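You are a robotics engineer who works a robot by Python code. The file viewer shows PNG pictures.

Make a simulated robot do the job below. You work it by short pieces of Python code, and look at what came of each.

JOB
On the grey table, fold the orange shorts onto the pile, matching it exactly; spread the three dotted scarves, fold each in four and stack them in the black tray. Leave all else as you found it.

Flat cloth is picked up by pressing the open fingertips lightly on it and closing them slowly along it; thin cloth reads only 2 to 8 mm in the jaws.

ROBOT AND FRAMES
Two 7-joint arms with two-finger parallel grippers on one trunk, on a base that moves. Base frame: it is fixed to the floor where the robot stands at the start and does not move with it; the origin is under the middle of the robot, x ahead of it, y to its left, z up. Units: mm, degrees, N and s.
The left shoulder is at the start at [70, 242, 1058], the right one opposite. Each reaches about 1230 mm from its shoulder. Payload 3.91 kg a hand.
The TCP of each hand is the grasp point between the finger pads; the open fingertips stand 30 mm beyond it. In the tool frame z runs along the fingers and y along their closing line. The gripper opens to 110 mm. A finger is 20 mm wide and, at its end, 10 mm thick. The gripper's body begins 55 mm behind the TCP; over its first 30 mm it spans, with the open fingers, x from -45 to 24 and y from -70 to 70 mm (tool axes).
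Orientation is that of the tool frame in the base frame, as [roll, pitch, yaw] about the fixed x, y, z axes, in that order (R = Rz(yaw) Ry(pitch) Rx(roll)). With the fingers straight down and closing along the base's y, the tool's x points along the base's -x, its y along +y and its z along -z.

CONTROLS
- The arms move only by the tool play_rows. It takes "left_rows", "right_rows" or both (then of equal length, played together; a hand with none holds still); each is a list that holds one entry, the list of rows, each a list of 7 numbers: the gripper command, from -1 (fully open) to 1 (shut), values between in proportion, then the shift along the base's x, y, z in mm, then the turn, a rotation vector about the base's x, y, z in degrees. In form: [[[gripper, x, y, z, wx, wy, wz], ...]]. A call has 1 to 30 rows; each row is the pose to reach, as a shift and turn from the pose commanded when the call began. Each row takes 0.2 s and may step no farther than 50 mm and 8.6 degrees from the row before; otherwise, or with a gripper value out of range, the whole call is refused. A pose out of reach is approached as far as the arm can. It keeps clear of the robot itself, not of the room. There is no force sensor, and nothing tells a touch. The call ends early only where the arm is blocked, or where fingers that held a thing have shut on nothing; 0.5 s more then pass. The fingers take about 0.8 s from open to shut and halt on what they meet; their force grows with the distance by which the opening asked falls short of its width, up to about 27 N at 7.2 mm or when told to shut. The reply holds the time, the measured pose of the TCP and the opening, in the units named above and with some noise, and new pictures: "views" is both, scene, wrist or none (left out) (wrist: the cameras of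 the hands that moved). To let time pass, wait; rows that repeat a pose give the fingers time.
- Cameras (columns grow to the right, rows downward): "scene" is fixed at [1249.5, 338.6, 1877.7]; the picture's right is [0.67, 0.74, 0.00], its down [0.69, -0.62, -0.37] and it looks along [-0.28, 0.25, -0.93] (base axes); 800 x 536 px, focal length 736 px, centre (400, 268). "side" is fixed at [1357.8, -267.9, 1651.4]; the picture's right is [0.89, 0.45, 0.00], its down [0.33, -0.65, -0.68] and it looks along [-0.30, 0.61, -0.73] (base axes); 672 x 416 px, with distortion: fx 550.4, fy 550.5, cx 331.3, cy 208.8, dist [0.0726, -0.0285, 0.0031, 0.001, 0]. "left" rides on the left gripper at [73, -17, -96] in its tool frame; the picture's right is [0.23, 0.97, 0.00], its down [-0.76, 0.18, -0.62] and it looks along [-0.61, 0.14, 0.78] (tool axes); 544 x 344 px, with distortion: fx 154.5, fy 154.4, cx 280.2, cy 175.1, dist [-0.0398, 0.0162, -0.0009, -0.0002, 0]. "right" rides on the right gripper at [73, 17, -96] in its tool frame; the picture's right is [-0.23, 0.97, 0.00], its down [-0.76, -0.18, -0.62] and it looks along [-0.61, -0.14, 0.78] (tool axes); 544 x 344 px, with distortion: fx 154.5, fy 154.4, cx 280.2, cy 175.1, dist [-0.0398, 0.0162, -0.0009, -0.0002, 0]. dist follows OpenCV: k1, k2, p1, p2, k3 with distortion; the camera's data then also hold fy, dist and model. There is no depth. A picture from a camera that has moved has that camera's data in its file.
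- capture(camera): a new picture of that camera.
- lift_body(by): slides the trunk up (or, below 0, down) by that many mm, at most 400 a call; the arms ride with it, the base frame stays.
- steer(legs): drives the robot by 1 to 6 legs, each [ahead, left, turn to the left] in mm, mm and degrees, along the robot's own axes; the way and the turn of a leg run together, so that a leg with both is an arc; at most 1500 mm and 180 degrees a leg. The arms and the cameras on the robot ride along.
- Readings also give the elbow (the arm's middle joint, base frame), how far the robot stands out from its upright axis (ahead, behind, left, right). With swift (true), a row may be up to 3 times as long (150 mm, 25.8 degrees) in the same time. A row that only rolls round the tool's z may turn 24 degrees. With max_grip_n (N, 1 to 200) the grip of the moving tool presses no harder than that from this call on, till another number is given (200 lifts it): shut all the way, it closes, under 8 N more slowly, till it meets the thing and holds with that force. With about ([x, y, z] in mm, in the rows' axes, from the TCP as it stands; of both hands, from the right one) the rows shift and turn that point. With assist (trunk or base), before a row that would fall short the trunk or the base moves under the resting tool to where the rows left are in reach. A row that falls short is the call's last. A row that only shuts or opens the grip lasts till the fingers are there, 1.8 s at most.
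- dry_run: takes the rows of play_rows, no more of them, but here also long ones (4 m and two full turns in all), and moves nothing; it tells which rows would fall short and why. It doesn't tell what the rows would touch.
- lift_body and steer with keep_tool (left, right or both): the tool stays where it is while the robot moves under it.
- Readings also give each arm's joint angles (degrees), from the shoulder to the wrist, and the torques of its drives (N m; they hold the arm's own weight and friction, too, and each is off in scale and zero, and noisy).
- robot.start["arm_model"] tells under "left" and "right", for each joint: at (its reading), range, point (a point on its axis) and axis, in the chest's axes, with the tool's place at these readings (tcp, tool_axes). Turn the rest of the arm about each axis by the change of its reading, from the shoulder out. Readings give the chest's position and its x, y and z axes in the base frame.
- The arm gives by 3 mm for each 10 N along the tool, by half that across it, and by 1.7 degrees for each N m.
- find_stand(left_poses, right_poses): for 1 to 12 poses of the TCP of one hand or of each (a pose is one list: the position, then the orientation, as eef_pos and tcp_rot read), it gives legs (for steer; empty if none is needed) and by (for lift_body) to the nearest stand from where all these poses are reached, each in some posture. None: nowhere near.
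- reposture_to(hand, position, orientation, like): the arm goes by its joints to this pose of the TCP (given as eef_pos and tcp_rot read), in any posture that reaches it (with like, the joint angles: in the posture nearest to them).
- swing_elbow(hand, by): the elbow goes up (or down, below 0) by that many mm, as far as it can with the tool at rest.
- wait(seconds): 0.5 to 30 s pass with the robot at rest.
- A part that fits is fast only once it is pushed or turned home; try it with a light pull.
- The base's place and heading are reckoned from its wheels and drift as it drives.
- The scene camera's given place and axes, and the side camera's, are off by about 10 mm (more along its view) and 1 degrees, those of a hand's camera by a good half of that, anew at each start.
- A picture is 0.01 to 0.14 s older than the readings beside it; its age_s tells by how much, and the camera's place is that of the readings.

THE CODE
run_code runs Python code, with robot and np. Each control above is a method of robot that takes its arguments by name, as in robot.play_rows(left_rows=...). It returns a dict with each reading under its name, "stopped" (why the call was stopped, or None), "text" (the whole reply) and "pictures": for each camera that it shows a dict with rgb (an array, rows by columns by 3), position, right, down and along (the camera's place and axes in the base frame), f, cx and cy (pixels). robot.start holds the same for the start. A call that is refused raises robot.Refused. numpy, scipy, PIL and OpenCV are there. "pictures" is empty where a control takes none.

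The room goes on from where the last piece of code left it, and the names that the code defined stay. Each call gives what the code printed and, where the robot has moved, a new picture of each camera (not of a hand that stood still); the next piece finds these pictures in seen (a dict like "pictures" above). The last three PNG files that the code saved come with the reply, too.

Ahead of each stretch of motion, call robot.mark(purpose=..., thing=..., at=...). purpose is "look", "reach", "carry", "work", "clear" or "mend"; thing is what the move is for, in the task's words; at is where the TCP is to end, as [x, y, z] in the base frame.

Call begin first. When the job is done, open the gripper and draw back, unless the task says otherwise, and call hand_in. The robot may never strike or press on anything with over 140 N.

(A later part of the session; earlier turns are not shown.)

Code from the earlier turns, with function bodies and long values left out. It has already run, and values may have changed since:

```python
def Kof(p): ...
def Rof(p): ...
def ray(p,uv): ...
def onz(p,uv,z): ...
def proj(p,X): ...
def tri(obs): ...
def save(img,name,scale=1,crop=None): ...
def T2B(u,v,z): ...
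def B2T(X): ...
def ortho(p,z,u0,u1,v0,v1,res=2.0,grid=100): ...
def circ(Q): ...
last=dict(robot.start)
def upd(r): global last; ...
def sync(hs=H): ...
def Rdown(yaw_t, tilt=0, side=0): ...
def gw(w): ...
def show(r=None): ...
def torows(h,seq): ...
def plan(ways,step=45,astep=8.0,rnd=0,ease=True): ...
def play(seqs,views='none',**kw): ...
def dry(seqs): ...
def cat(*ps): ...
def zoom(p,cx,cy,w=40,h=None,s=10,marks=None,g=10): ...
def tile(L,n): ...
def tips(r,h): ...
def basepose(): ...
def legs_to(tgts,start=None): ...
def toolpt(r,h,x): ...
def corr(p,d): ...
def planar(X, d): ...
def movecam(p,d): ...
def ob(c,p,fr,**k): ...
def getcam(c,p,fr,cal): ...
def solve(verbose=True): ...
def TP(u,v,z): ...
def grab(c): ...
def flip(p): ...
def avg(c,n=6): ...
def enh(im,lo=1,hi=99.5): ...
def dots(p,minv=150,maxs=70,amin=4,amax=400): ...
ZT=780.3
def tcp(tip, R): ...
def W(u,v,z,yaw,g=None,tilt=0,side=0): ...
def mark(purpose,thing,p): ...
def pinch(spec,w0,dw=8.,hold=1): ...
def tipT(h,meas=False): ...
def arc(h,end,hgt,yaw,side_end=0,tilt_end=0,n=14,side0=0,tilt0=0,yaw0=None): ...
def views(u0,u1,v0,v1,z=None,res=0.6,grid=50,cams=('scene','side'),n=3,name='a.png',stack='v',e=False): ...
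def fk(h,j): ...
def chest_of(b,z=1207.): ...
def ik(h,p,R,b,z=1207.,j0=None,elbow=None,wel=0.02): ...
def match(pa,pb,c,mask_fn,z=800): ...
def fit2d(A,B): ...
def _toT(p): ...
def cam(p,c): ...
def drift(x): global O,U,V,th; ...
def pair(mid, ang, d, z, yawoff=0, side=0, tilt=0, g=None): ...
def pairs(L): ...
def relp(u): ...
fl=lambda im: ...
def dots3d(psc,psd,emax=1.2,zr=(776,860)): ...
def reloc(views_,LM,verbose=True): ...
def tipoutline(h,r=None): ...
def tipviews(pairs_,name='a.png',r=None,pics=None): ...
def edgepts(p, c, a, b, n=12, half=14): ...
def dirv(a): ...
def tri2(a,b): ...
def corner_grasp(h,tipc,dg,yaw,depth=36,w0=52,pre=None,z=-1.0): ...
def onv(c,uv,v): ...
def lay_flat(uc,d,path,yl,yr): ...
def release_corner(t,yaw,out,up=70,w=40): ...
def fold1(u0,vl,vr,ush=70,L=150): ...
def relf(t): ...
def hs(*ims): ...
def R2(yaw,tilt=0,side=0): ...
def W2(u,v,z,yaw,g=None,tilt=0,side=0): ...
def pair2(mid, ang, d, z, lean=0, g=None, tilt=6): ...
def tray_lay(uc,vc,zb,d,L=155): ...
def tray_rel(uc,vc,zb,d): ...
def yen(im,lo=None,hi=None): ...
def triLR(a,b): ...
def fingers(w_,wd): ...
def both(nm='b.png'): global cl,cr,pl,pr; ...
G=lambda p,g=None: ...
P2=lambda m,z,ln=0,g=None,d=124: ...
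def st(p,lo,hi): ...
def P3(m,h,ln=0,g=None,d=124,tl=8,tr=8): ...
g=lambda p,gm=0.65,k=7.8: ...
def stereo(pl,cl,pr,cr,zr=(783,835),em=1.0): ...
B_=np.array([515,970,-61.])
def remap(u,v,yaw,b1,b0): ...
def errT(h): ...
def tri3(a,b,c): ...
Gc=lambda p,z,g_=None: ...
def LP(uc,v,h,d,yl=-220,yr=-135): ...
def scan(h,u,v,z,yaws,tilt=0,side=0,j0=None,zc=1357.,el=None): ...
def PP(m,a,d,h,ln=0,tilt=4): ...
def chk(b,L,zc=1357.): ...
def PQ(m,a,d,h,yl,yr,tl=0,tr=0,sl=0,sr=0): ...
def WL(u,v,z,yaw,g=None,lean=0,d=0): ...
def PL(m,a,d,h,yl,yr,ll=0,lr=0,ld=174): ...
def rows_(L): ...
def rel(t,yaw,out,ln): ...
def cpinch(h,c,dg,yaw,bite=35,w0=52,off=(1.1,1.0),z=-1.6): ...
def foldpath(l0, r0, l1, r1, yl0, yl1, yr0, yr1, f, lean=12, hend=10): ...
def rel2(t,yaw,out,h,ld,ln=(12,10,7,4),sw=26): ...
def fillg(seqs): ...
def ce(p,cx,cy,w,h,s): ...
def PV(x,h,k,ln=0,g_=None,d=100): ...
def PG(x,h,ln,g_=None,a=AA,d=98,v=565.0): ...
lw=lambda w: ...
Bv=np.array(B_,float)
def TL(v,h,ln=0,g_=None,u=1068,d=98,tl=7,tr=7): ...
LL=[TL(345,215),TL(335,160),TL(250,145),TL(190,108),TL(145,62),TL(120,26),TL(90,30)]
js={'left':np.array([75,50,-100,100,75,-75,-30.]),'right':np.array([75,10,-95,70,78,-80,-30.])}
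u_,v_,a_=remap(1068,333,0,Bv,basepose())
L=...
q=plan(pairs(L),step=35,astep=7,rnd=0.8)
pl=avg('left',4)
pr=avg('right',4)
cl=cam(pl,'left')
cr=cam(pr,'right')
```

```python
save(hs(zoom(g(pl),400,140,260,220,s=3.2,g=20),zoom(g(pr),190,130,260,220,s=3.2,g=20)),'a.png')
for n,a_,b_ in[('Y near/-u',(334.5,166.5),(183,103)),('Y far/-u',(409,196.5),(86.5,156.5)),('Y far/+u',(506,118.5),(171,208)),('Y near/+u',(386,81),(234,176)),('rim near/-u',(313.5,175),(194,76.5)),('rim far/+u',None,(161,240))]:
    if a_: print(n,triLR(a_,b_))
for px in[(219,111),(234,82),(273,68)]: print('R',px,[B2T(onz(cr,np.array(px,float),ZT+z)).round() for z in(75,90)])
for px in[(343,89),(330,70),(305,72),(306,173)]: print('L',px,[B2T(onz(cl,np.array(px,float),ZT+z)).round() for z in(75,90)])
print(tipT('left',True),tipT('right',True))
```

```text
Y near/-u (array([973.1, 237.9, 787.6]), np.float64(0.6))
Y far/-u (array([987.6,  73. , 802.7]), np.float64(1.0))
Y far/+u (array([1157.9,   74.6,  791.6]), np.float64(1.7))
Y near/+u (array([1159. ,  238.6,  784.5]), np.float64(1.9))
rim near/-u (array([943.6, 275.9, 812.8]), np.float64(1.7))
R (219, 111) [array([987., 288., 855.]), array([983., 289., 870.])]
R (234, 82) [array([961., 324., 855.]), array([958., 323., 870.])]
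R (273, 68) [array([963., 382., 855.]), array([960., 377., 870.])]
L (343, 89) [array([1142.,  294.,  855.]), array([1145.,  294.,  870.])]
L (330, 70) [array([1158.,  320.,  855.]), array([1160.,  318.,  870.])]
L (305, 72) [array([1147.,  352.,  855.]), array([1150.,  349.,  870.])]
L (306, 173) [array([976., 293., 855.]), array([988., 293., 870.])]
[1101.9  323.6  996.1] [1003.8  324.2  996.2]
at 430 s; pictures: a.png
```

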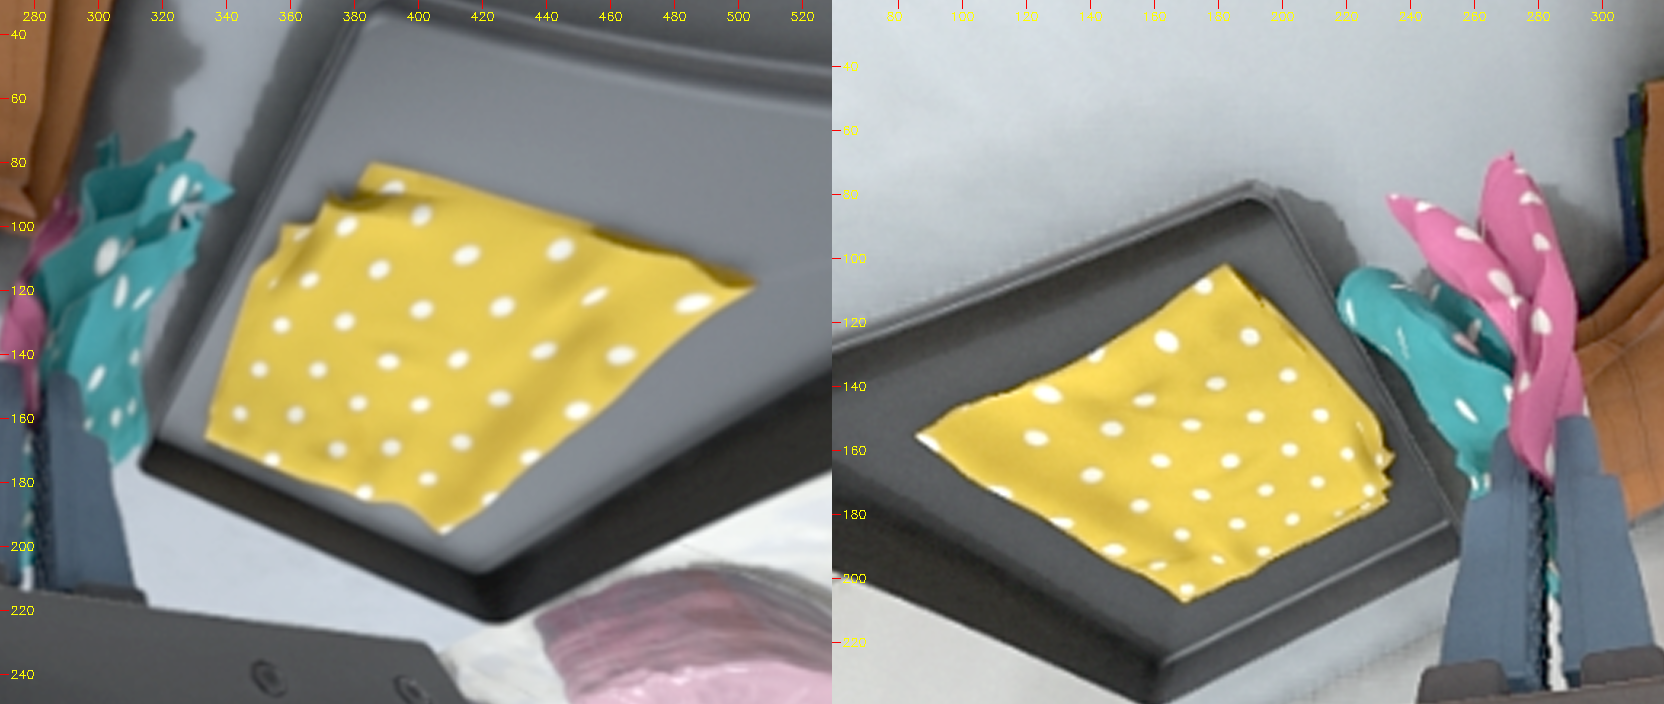

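```python
def TL(v,h,ln=0,g_=None,u=1062.5,d=98,tl=6,tr=7): return P3((u,v-0.8),h,ln,g_,d,tl,tr)
LA=[TL(330,188,-22),TL(330,160,-22),TL(290,152,-20),TL(245,140,-16),TL(195,112,-11),TL(152,74,-5)]
LB=[TL(124,42,-1),TL(112,22,1)]
LC=[TL(98,22,4,gw(26)),TL(72,26,10,gw(28)),TL(70,70,12,gw(34))]
ok=dry(fillg(cat(plan(pairs(LA+LB),step=22,rnd=0.6),pairs(LC))))
if ok:
    mark('carry','pink and teal dotted scarves',LB[-1][0][0])
    play(plan(pairs(LA),step=[20,16,20,20,20,20],rnd=0.5));show()
    pl=avg('left',4);pr=avg('right',4);cl=cam(pl,'left');cr=cam(pr,'right')
    save(np.vstack([g(pl)[:270],g(pr)[:270]]),'b.png',2.5)
```

```text
dry: every row is in reach
stopped: None clock 433.6 base [518.8 971.8] -62.1 out [1100.0, 270.0, 440.0, 390.0] chest z 1356.4
  left T [1114.7  148.4  883.6] rot [-174.7, 5.9, 16.8] w 4.2 elbowT [1100.6  627.9 1207. ] j [73.4, 16.1, -88.3, 44.3, 86.5, -81.1, -89.6] err [ 0.1 -0.2 -0.4]
  right T [1009.6  147.6  883. ] rot [174.8, 7.2, -164.0] w 4.2 elbowT [ 532.9  308.8 1240. ] j [78.3, 9.4, -102.1, 54.2, 95.6, -65.9, -18.5] err [ 0.1 -1.  -1. ]
at 434 s; pictures: scene, right, left, side, b.png
```

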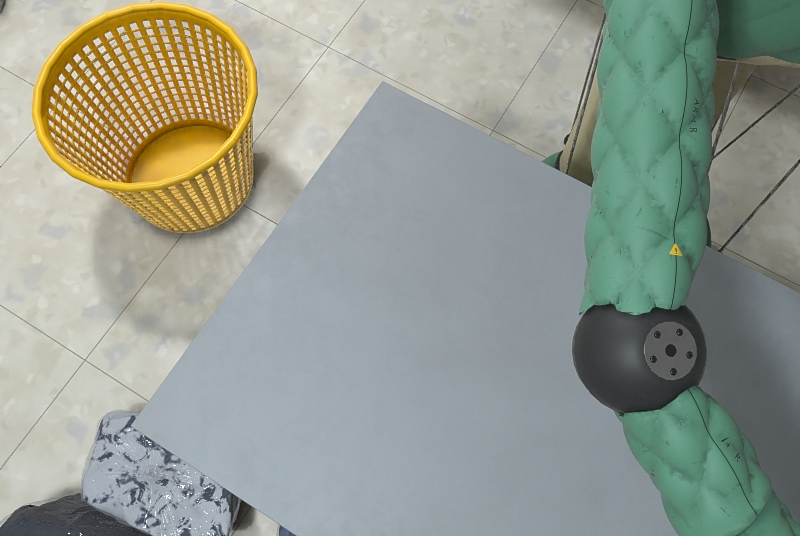

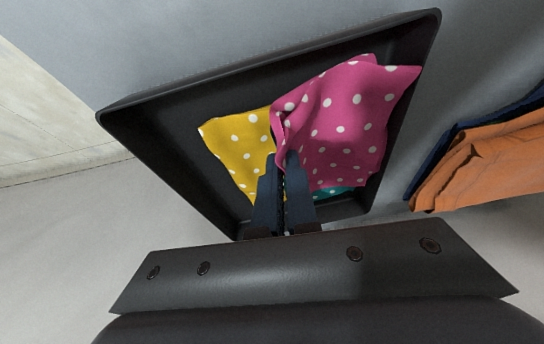

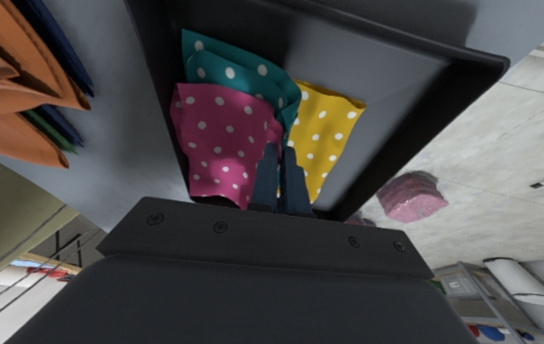

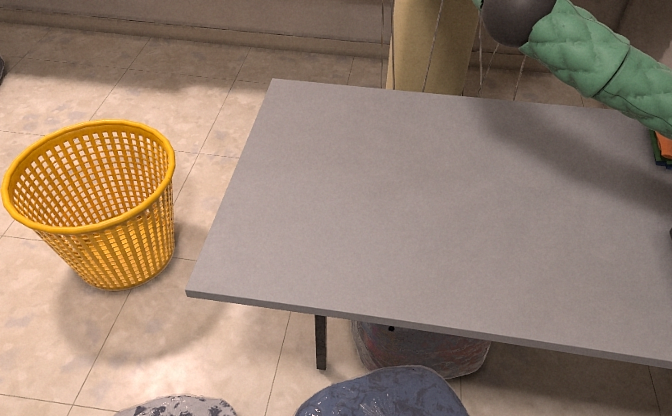

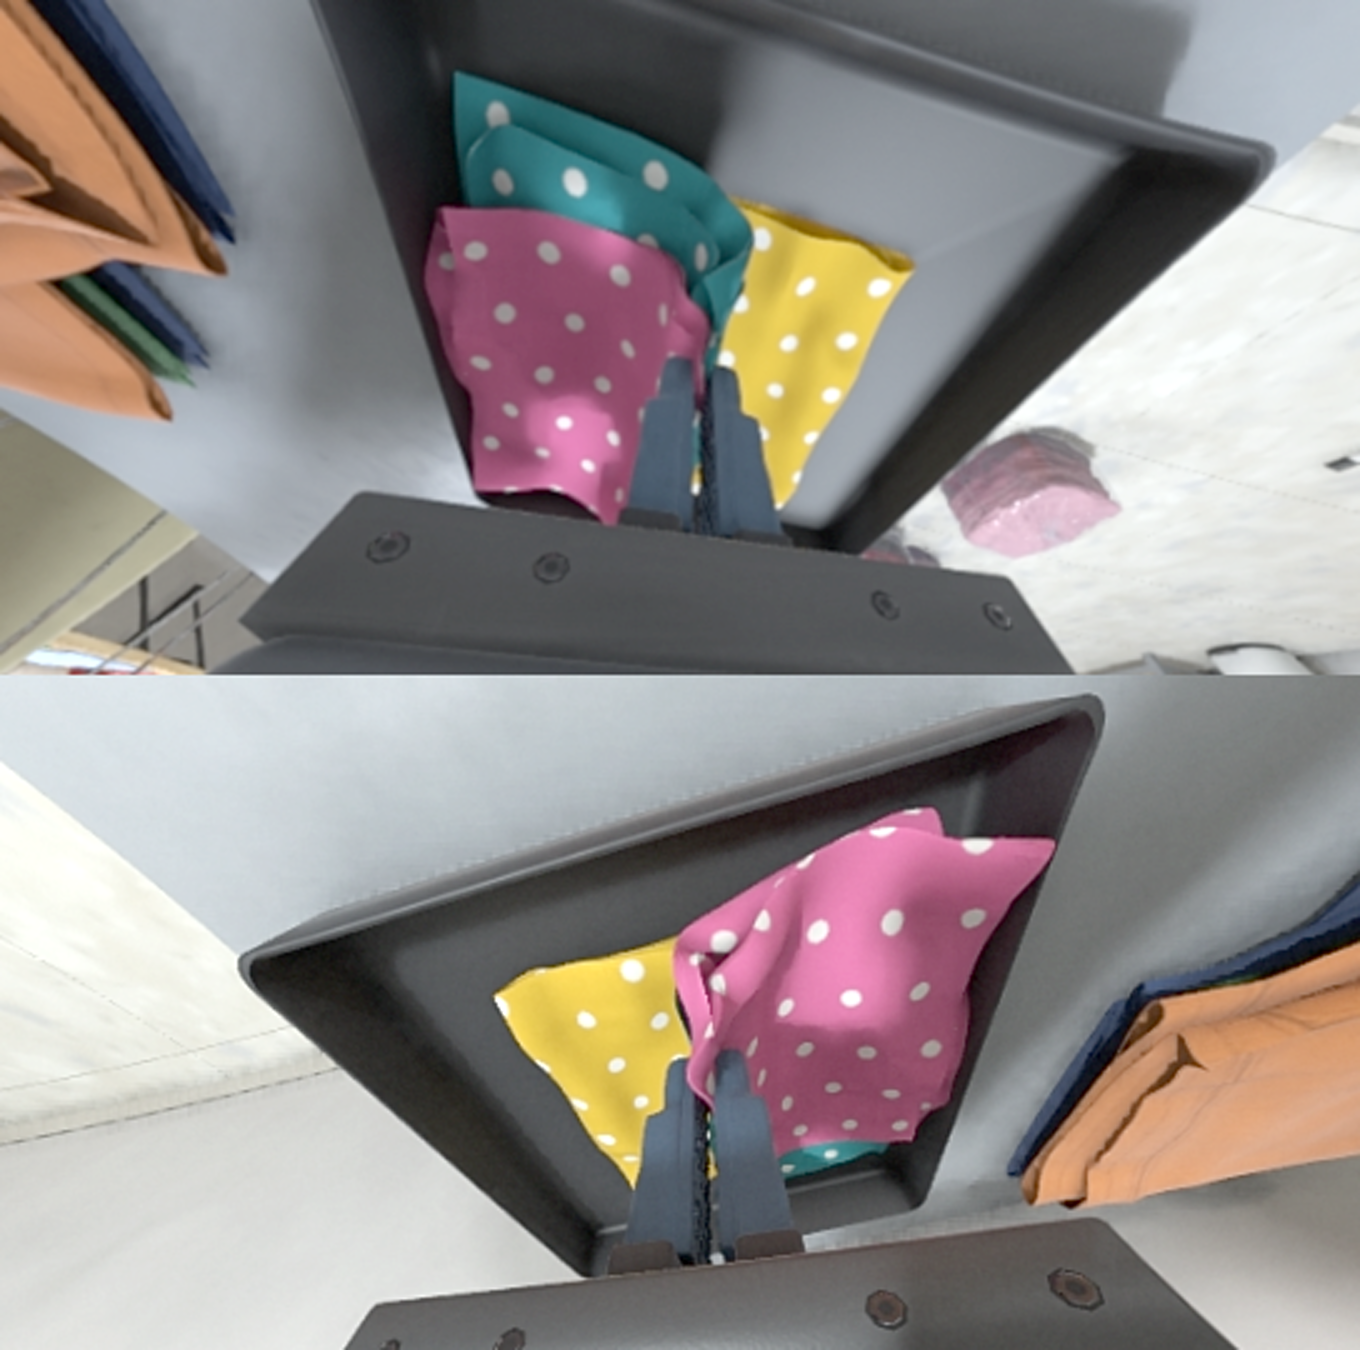

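```python
LB=[TL(122,45,0),TL(106,23,2)]
q=plan(pairs(LB),step=15,rnd=0.5)
if dry(q):
    mark('carry','pink and teal dotted scarves',LB[-1][0][0])
    play(q);show()
    pl=avg('left',4);pr=avg('right',4);cl=cam(pl,'left');cr=cam(pr,'right')
    save(np.vstack([g(pl)[:270],g(pr)[:270]]),'b.png',2.5)
```

```text
dry: every row is in reach
stopped: None clock 435.6 base [518.8 971.8] -62.1 out [1110.0, 270.0, 370.0, 360.0] chest z 1356.7
  left T [1114.3  106.1  832.7] rot [178.3, 5.8, 15.9] w 4.2 elbowT [1041.8  594.1 1183. ] j [70.9, 8.8, -87.2, 29.8, 86.5, -72.0, -98.0] err [-0.3 -0.2 -0.4]
  right T [1009.4  106.1  832.6] rot [-178.3, 7.0, -163.5] w 4.2 elbowT [ 558.5  328.4 1212. ] j [75.3, 6.0, -103.4, 45.1, 90.4, -61.5, -21.7] err [-0.4 -0.2 -0.5]
at 437 s; pictures: scene, right, left, side, b.png
```

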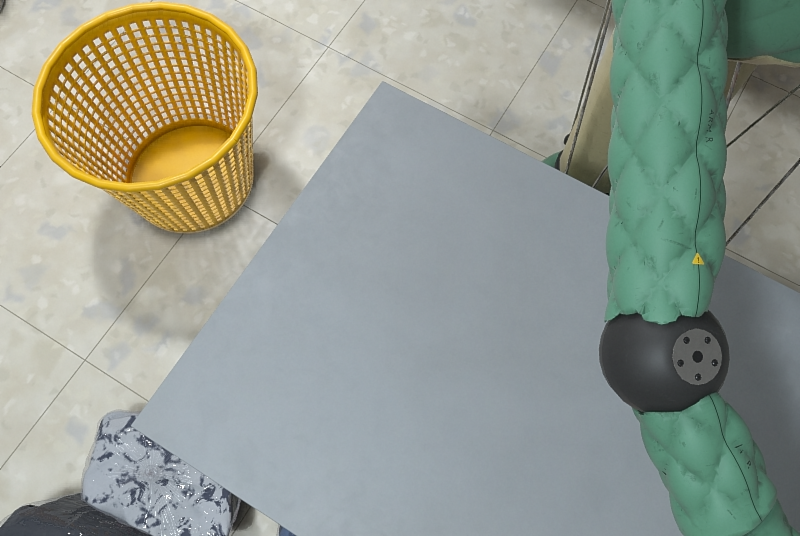

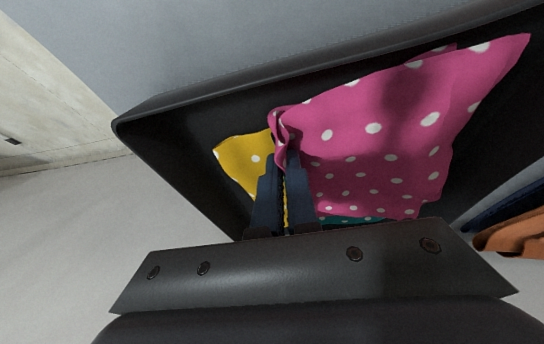

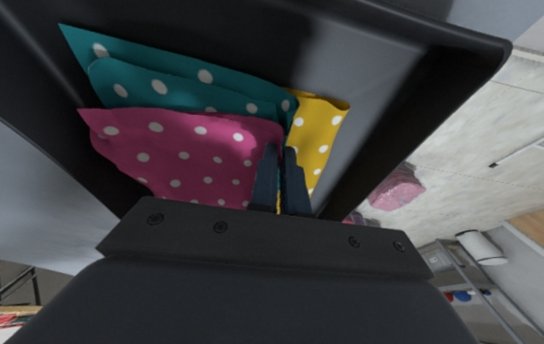

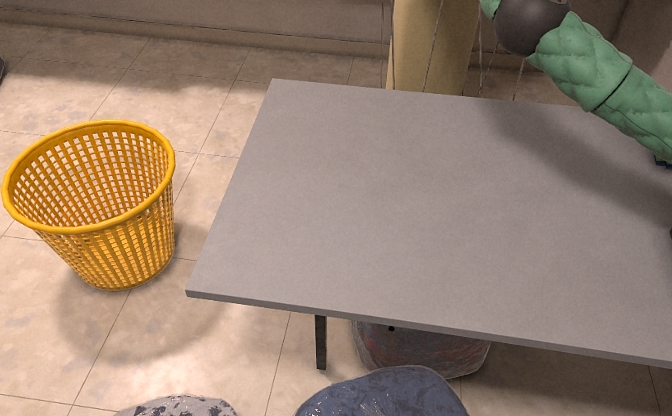

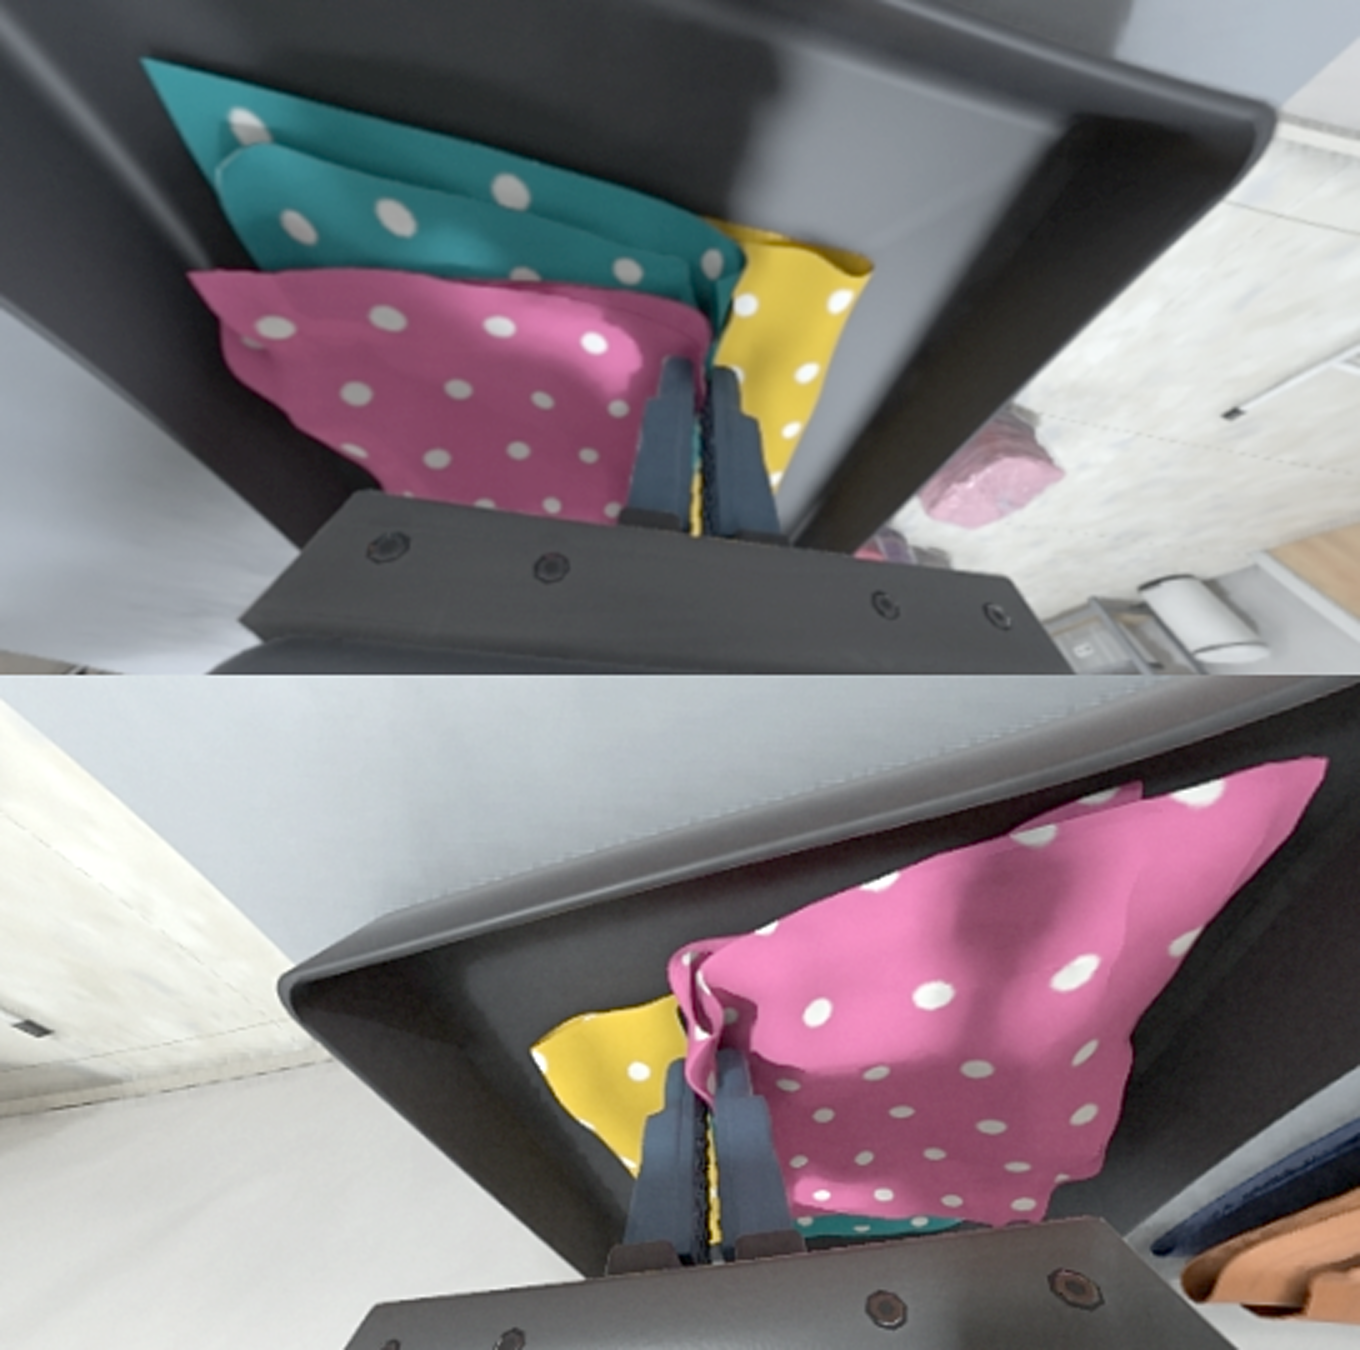

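```python
for n,px,zs in[('Yfar+u',(349,106),(8,15)),('Ycrest',(290,90),(8,15)),('teal T2',(57,23),(10,20)),('teal fold',(297,101),(12,22)),('pink corner',(76,109),(25,40))]: print('L',n,[B2T(onz(cl,np.array(px,float),ZT+z)).round() for z in zs])
for n,px,zs in[('Yfar-u',(213,150),(15,25)),('pink outer',(530,34),(20,35)),('pink inner',(456,43),(8,20)),('pink fold',(270,110),(20,35))]: print('R',n,[B2T(onz(cr,np.array(px,float),ZT+z)).round() for z in zs])
save(hs(ortho(dict(cl,rgb=g(pl)),ZT+15,920,1240,-10,310,0.45,20),ortho(dict(cr,rgb=g(pr)),ZT+20,920,1240,-10,310,0.45,20)),'c.png')
```

```text
L Yfar+u [array([1162.,   55.,  788.]), array([1164.,   59.,  795.])]
L Ycrest [array([1163.,  108.,  788.]), array([1165.,  108.,  795.])]
L teal T2 [array([1167.,  251.,  790.]), array([1169.,  241.,  800.])]
L teal fold [array([1157.,  100.,  792.]), array([1160.,  102.,  802.])]
L pink corner [array([1121.,  260.,  805.]), array([1131.,  242.,  820.])]
R Yfar-u [array([994.,  45., 795.]), array([988.,  52., 805.])]
R pink outer [array([963., 244., 800.]), array([958., 227., 815.])]
R pink inner [array([960., 223., 788.]), array([957., 213., 800.])]
R pink fold [array([969., 106., 800.]), array([963., 108., 815.])]
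at 437 s; pictures: c.png
```

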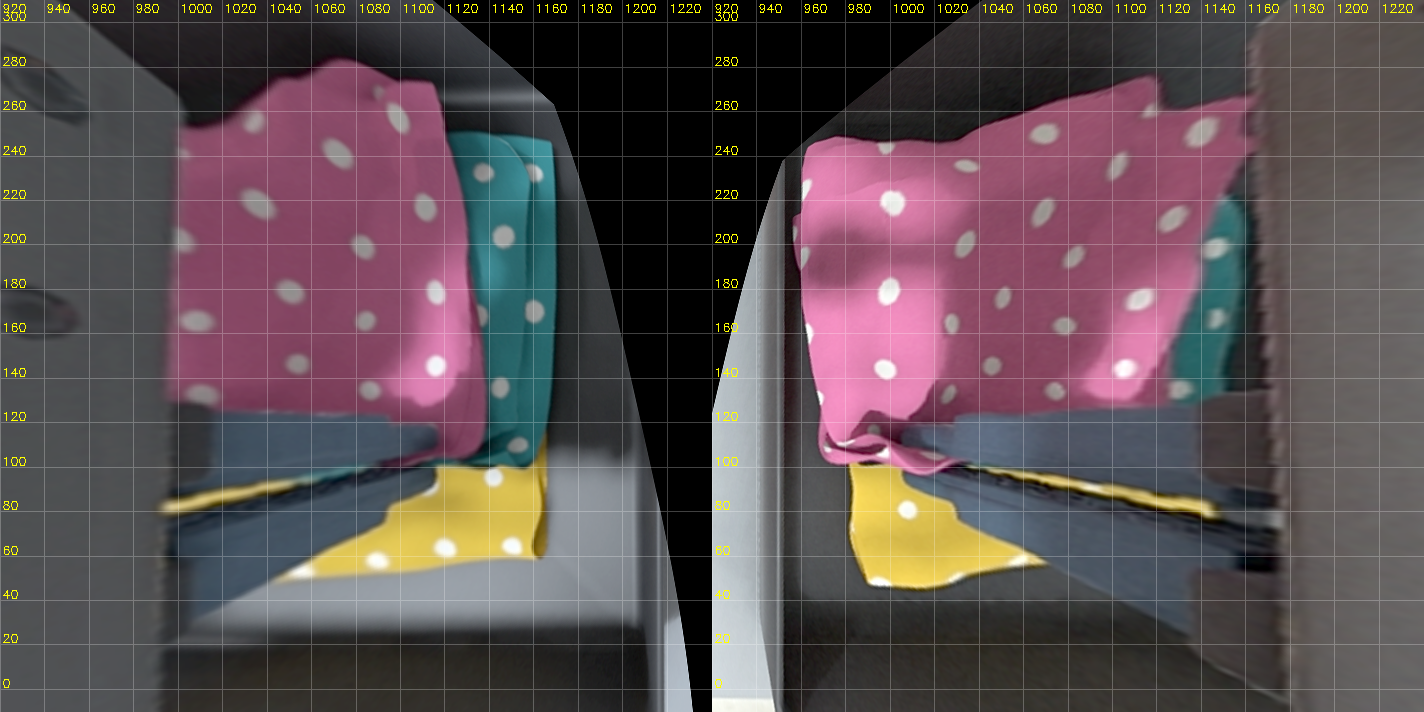

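```python
gq=gw(26)
ra=pairs([TL(101,23,3,gw(13)),TL(95,23,4,gq),TL(95,24,4,gq)])
RB=[TL(95,38,6),TL(81,39,8),TL(69,31,10),TL(66,17,10)]
RC=[TL(66,50,10),TL(95,120,6,gw(50),d=110),TL(150,175,0,gw(70),d=130,tl=4,tr=4)]
if dry(fillg(cat(ra,pairs(RB+RC)))):
    mark('clear','pink and teal dotted scarves',ra['left'][-1][0]);play(ra)
    mark('work','pink and teal dotted scarves',RB[-1][0][0]);play(plan(pairs(RB),step=11,rnd=0.4))
    print(errT('left'),errT('right'))
    pl=avg('left',2);pr=avg('right',2);save(np.vstack([g(pl)[:270],g(pr)[:270]]),'a.png',2)
    mark('clear','pink and teal dotted scarves',RC[-1][0][0]);play(plan(pairs(RC),step=[20,35,35],rnd=0.5));show()
    pl=avg('left',5);pr=avg('right',5);cl=cam(pl,'left');cr=cam(pr,'right')
    save(np.vstack([g(pl)[:270],g(pr)[:270]]),'b.png',2.5)
    save(hs(ortho(dict(cl,rgb=g(pl)),ZT+25,920,1240,-10,310,0.45,20),ortho(dict(cr,rgb=g(pr)),ZT+25,920,1240,-10,310,0.45,20)),'c.png')
```

```text
dry: left hand would fall short: row 7 (row 7: the arm is stretched; short by 14.0 mm and 0.0 degrees; another posture of the arm reaches the last pose; with assist the robot looks for a place from which the rows are in reach)
at 441 s; pictures: scene, side
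```

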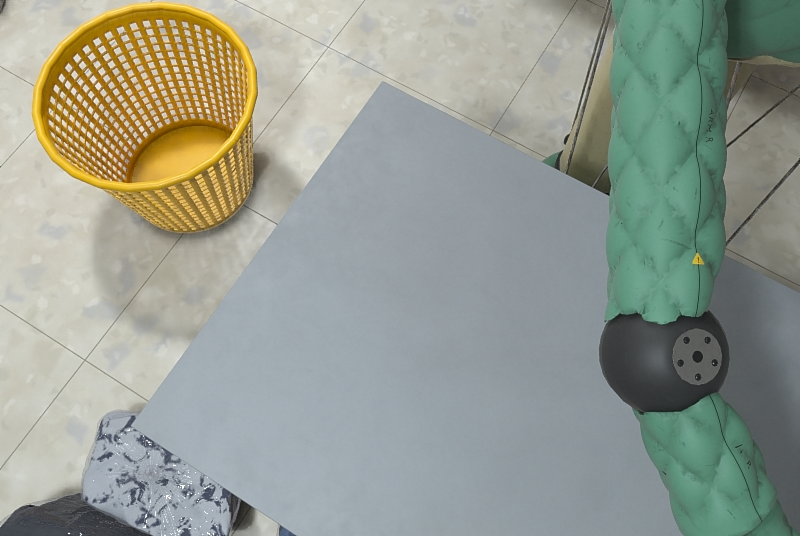

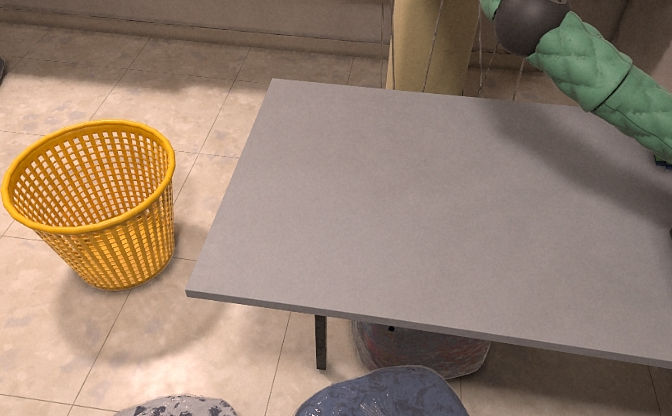

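```python
RB=[TL(95,38,8),TL(81,40,12),TL(69,32,15),TL(66,19.5,16)]
RC=[TL(68,52,15),TL(100,120,8,gw(50),d=110),TL(150,175,0,gw(70),d=130,tl=4,tr=4)]
if dry(fillg(cat(ra,pairs(RB+RC)))):
    mark('clear','pink and teal dotted scarves',ra['left'][-1][0]);play(ra)
    mark('work','pink and teal dotted scarves',RB[-1][0][0]);play(plan(pairs(RB),step=11,rnd=0.4))
    print(errT('left'),errT('right'))
    pl=avg('left',2);pr=avg('right',2);save(np.vstack([g(pl)[:270],g(pr)[:270]]),'a.png',2)
    mark('clear','pink and teal dotted scarves',RC[-1][0][0]);play(plan(pairs(RC),step=[20,35,35],rnd=0.5));show()
    pl=avg('left',5);pr=avg('right',5);cl=cam(pl,'left');cr=cam(pr,'right')
    save(np.vstack([g(pl)[:270],g(pr)[:270]]),'b.png',2.5)
    save(hs(ortho(dict(cl,rgb=g(pl)),ZT+25,920,1240,-10,310,0.45,20),ortho(dict(cr,rgb=g(pr)),ZT+25,920,1240,-10,310,0.45,20)),'c.png')
```

```text
dry: every row is in reach
[-0.4  0.1 -0.3] [ 0.4  0.3 -0.1]
stopped: None clock 451.9 base [518.8 971.8] -62.1 out [1080.0, 270.0, 500.0, 420.0] chest z 1356.8
  left T [1130.8  149.8  984.9] rot [179.9, 3.9, 16.2] w 70.2 elbowT [1150.8  657.  1266. ] j [79.8, 22.5, -90.0, 55.9, 87.7, -80.4, -84.6] err [ 0.9  0.9 -0.3]
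  right T [996.1 149.4 985. ] rot [-180.0, 4.1, -163.5] w 70.2 elbowT [ 506.8  287.2 1316. ] j [86.5, 12.9, -104.4, 64.6, 93.7, -70.3, -10.8] err [ 0.6  0.4 -0.2]
at 452 s; pictures: scene, right, left, side, a.png, b.png, c.png
```

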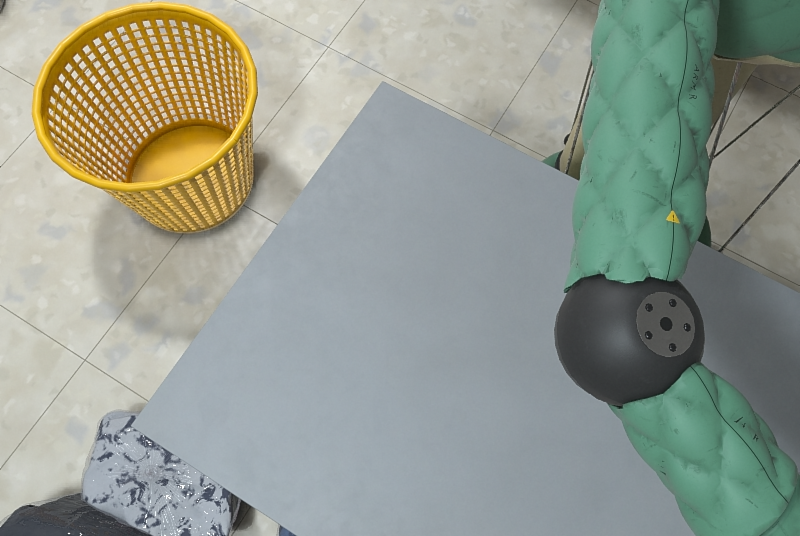

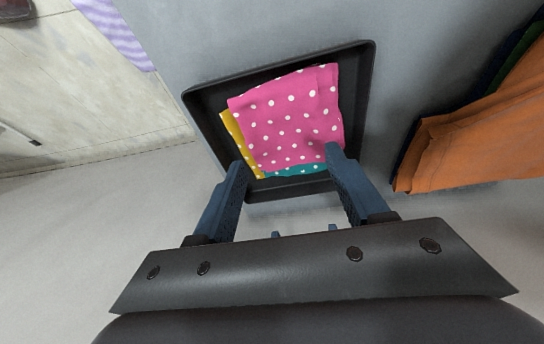

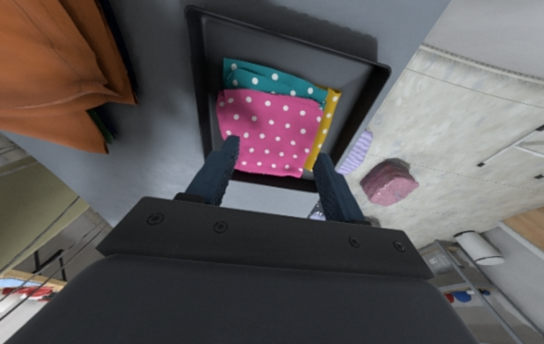

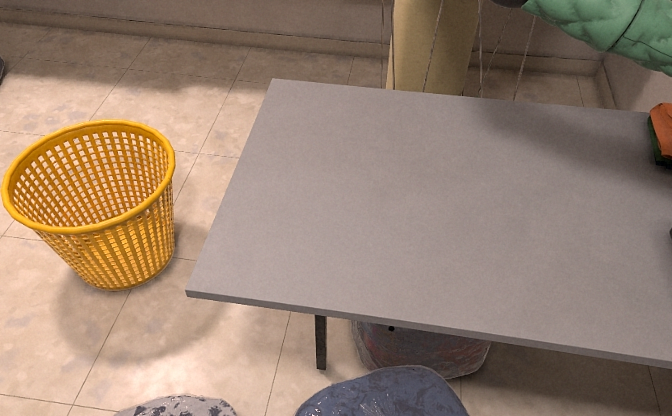

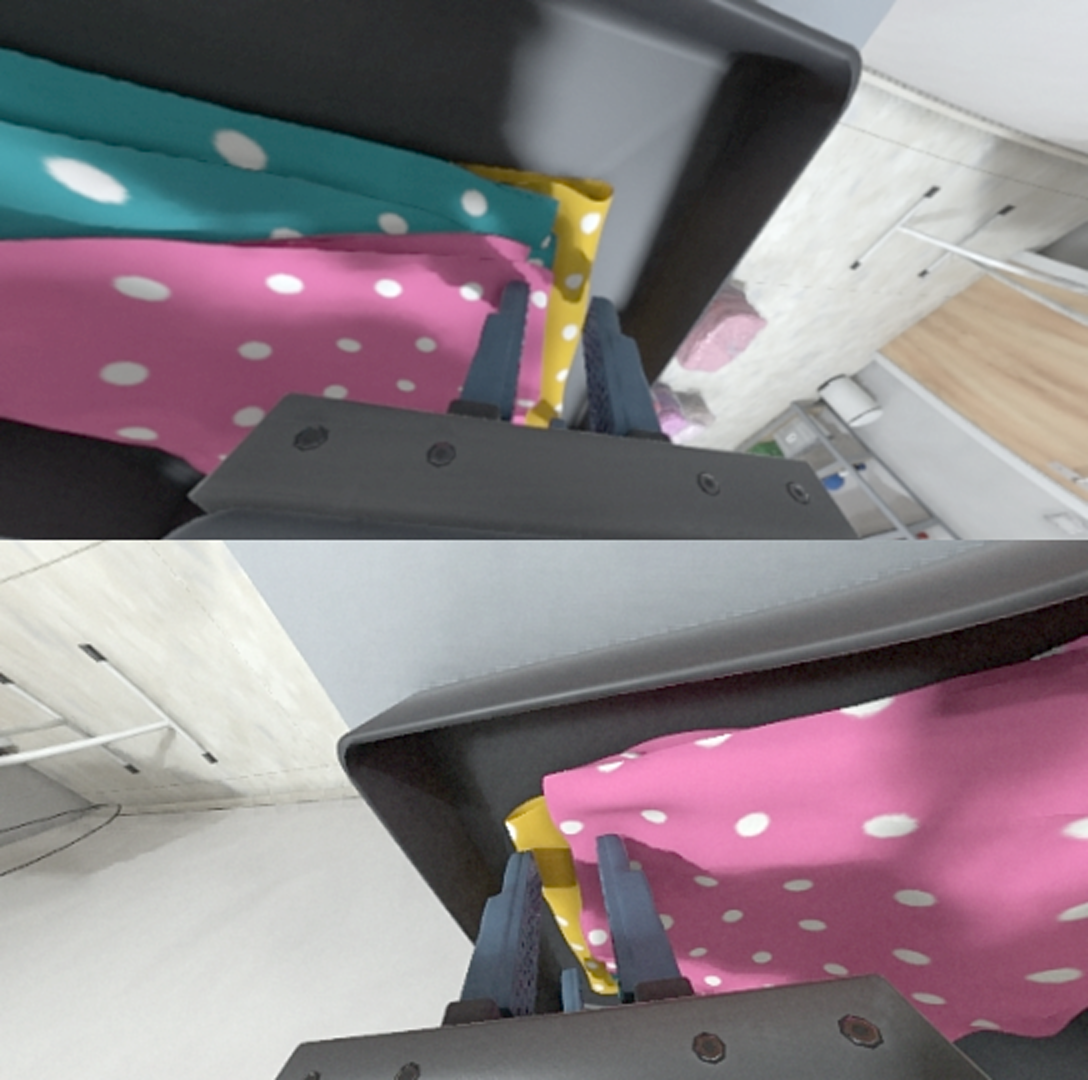

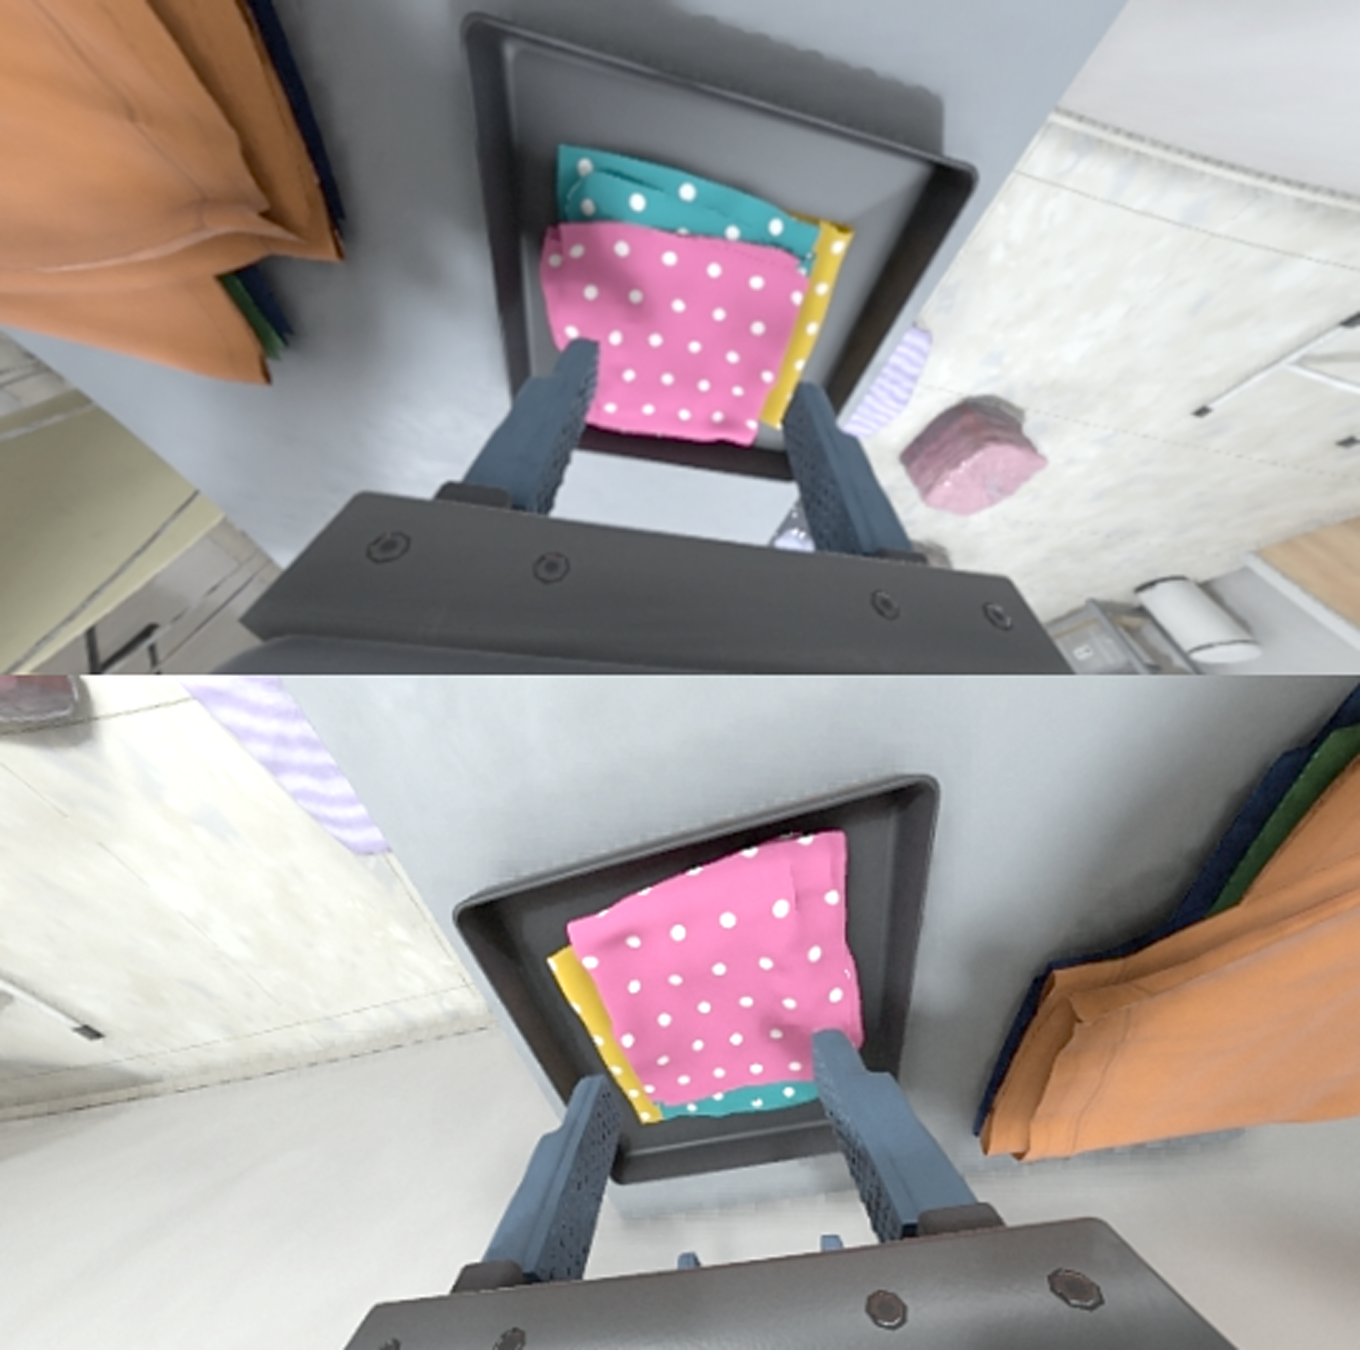

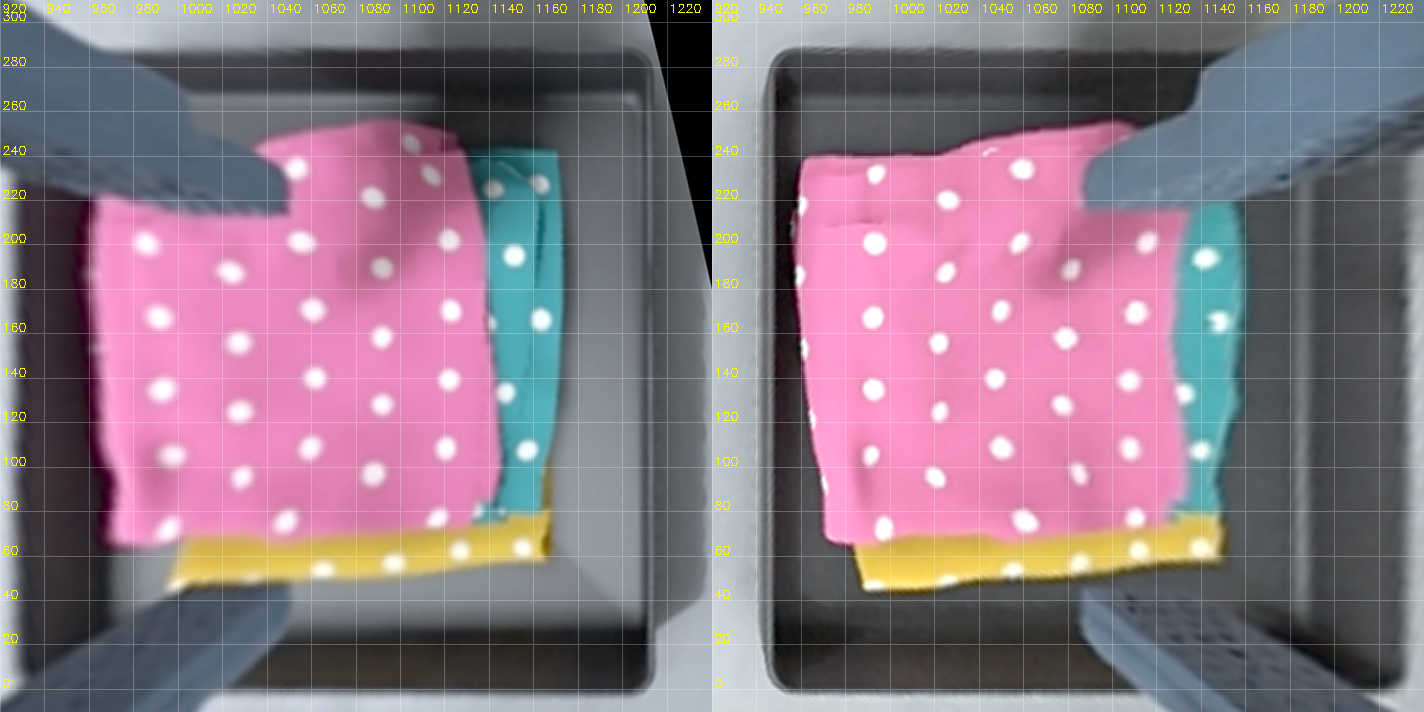

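```python
for n,a_,b_ in[('pink far/-u',(301,178),(227.5,99.5)),('yellow far/-u',(311,170.5),(219,113.5)),('yellow far/+u',(341,92),(257,179))]:
    print(n,triLR(a_,b_))
Dl=dots(pl,amin=3)[:,:2];Dr=dots(pr,amin=3)[:,:2]
A=np.array([B2T(onz(cl,d,ZT+22)) for d in Dl]);Bb=np.array([B2T(onz(cr,d,ZT+22)) for d in Dr])
out=[]
for i,a_ in enumerate(A):
    if not(950<a_[0]<1180 and 40<a_[1]<265): continue
    dd=np.hypot((Bb[:,0]-a_[0])/3,Bb[:,1]-a_[1]);j=dd.argmin()
    if dd[j]<6: X,e=triLR(Dl[i],Dr[j]);out.append((*X[:2].round(),round(X[2]-ZT),e))
print(np.array(sorted(out)))
print('striped',triLR((370,132),(152,71)))
s0=robot.start['pictures'];sc=avg('scene',3);sd=avg('side',3)
save(np.vstack([hs(np.array(s0['scene']['rgb'],np.uint8),np.array(s0['side']['rgb'],np.uint8)),hs(sc['rgb'],sd['rgb'])]),'a.png')
```

```text
pink far/-u (array([972. ,  66.2, 806.8]), np.float64(3.6))
yellow far/-u (array([991.3,  42.6, 797.1]), np.float64(0.4))
yellow far/+u (array([1163.6,   51.8,  788.6]), np.float64(0.5))
[[ 991.   200.    31.     0.1]
 [ 992.   167.    26.     0.2]
 [ 993.   104.    19.     0. ]
 [ 993.   135.    24.     0.1]
 [1023.    94.    17.     0. ]
 [1024.   156.    20.     0. ]
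 [1025.   124.    20.     0.3]
 [1025.   188.    26.     0.1]
 [1054.   107.    16.     0. ]
 [1054.   138.    11.     0.1]
 [1055.    79.    36.     0.3]
 [1055.   171.    15.     0.1]
 [1057.   200.    27.     0.3]
 [1086.   126.    11.     0.2]
 [1087.    96.    22.     0. ]
 [1087.   158.    13.     0. ]
 [1088.   190.    15.     0.5]
 [1115.    75.    19.     0.2]
 [1116.   106.    14.     0.2]
 [1118.   138.    12.     0.1]
 [1119.   170.    14.     0.3]
 [1120.   202.    19.     0.5]
 [1143.   165.    31.     0.5]
 [1144.   132.    11.     0.1]
 [1161.   166.    10.     0.5]]
striped (array([ 898.5, -465. ,  184.2]), np.float64(10.1))
at 452 s; pictures: a.png
```

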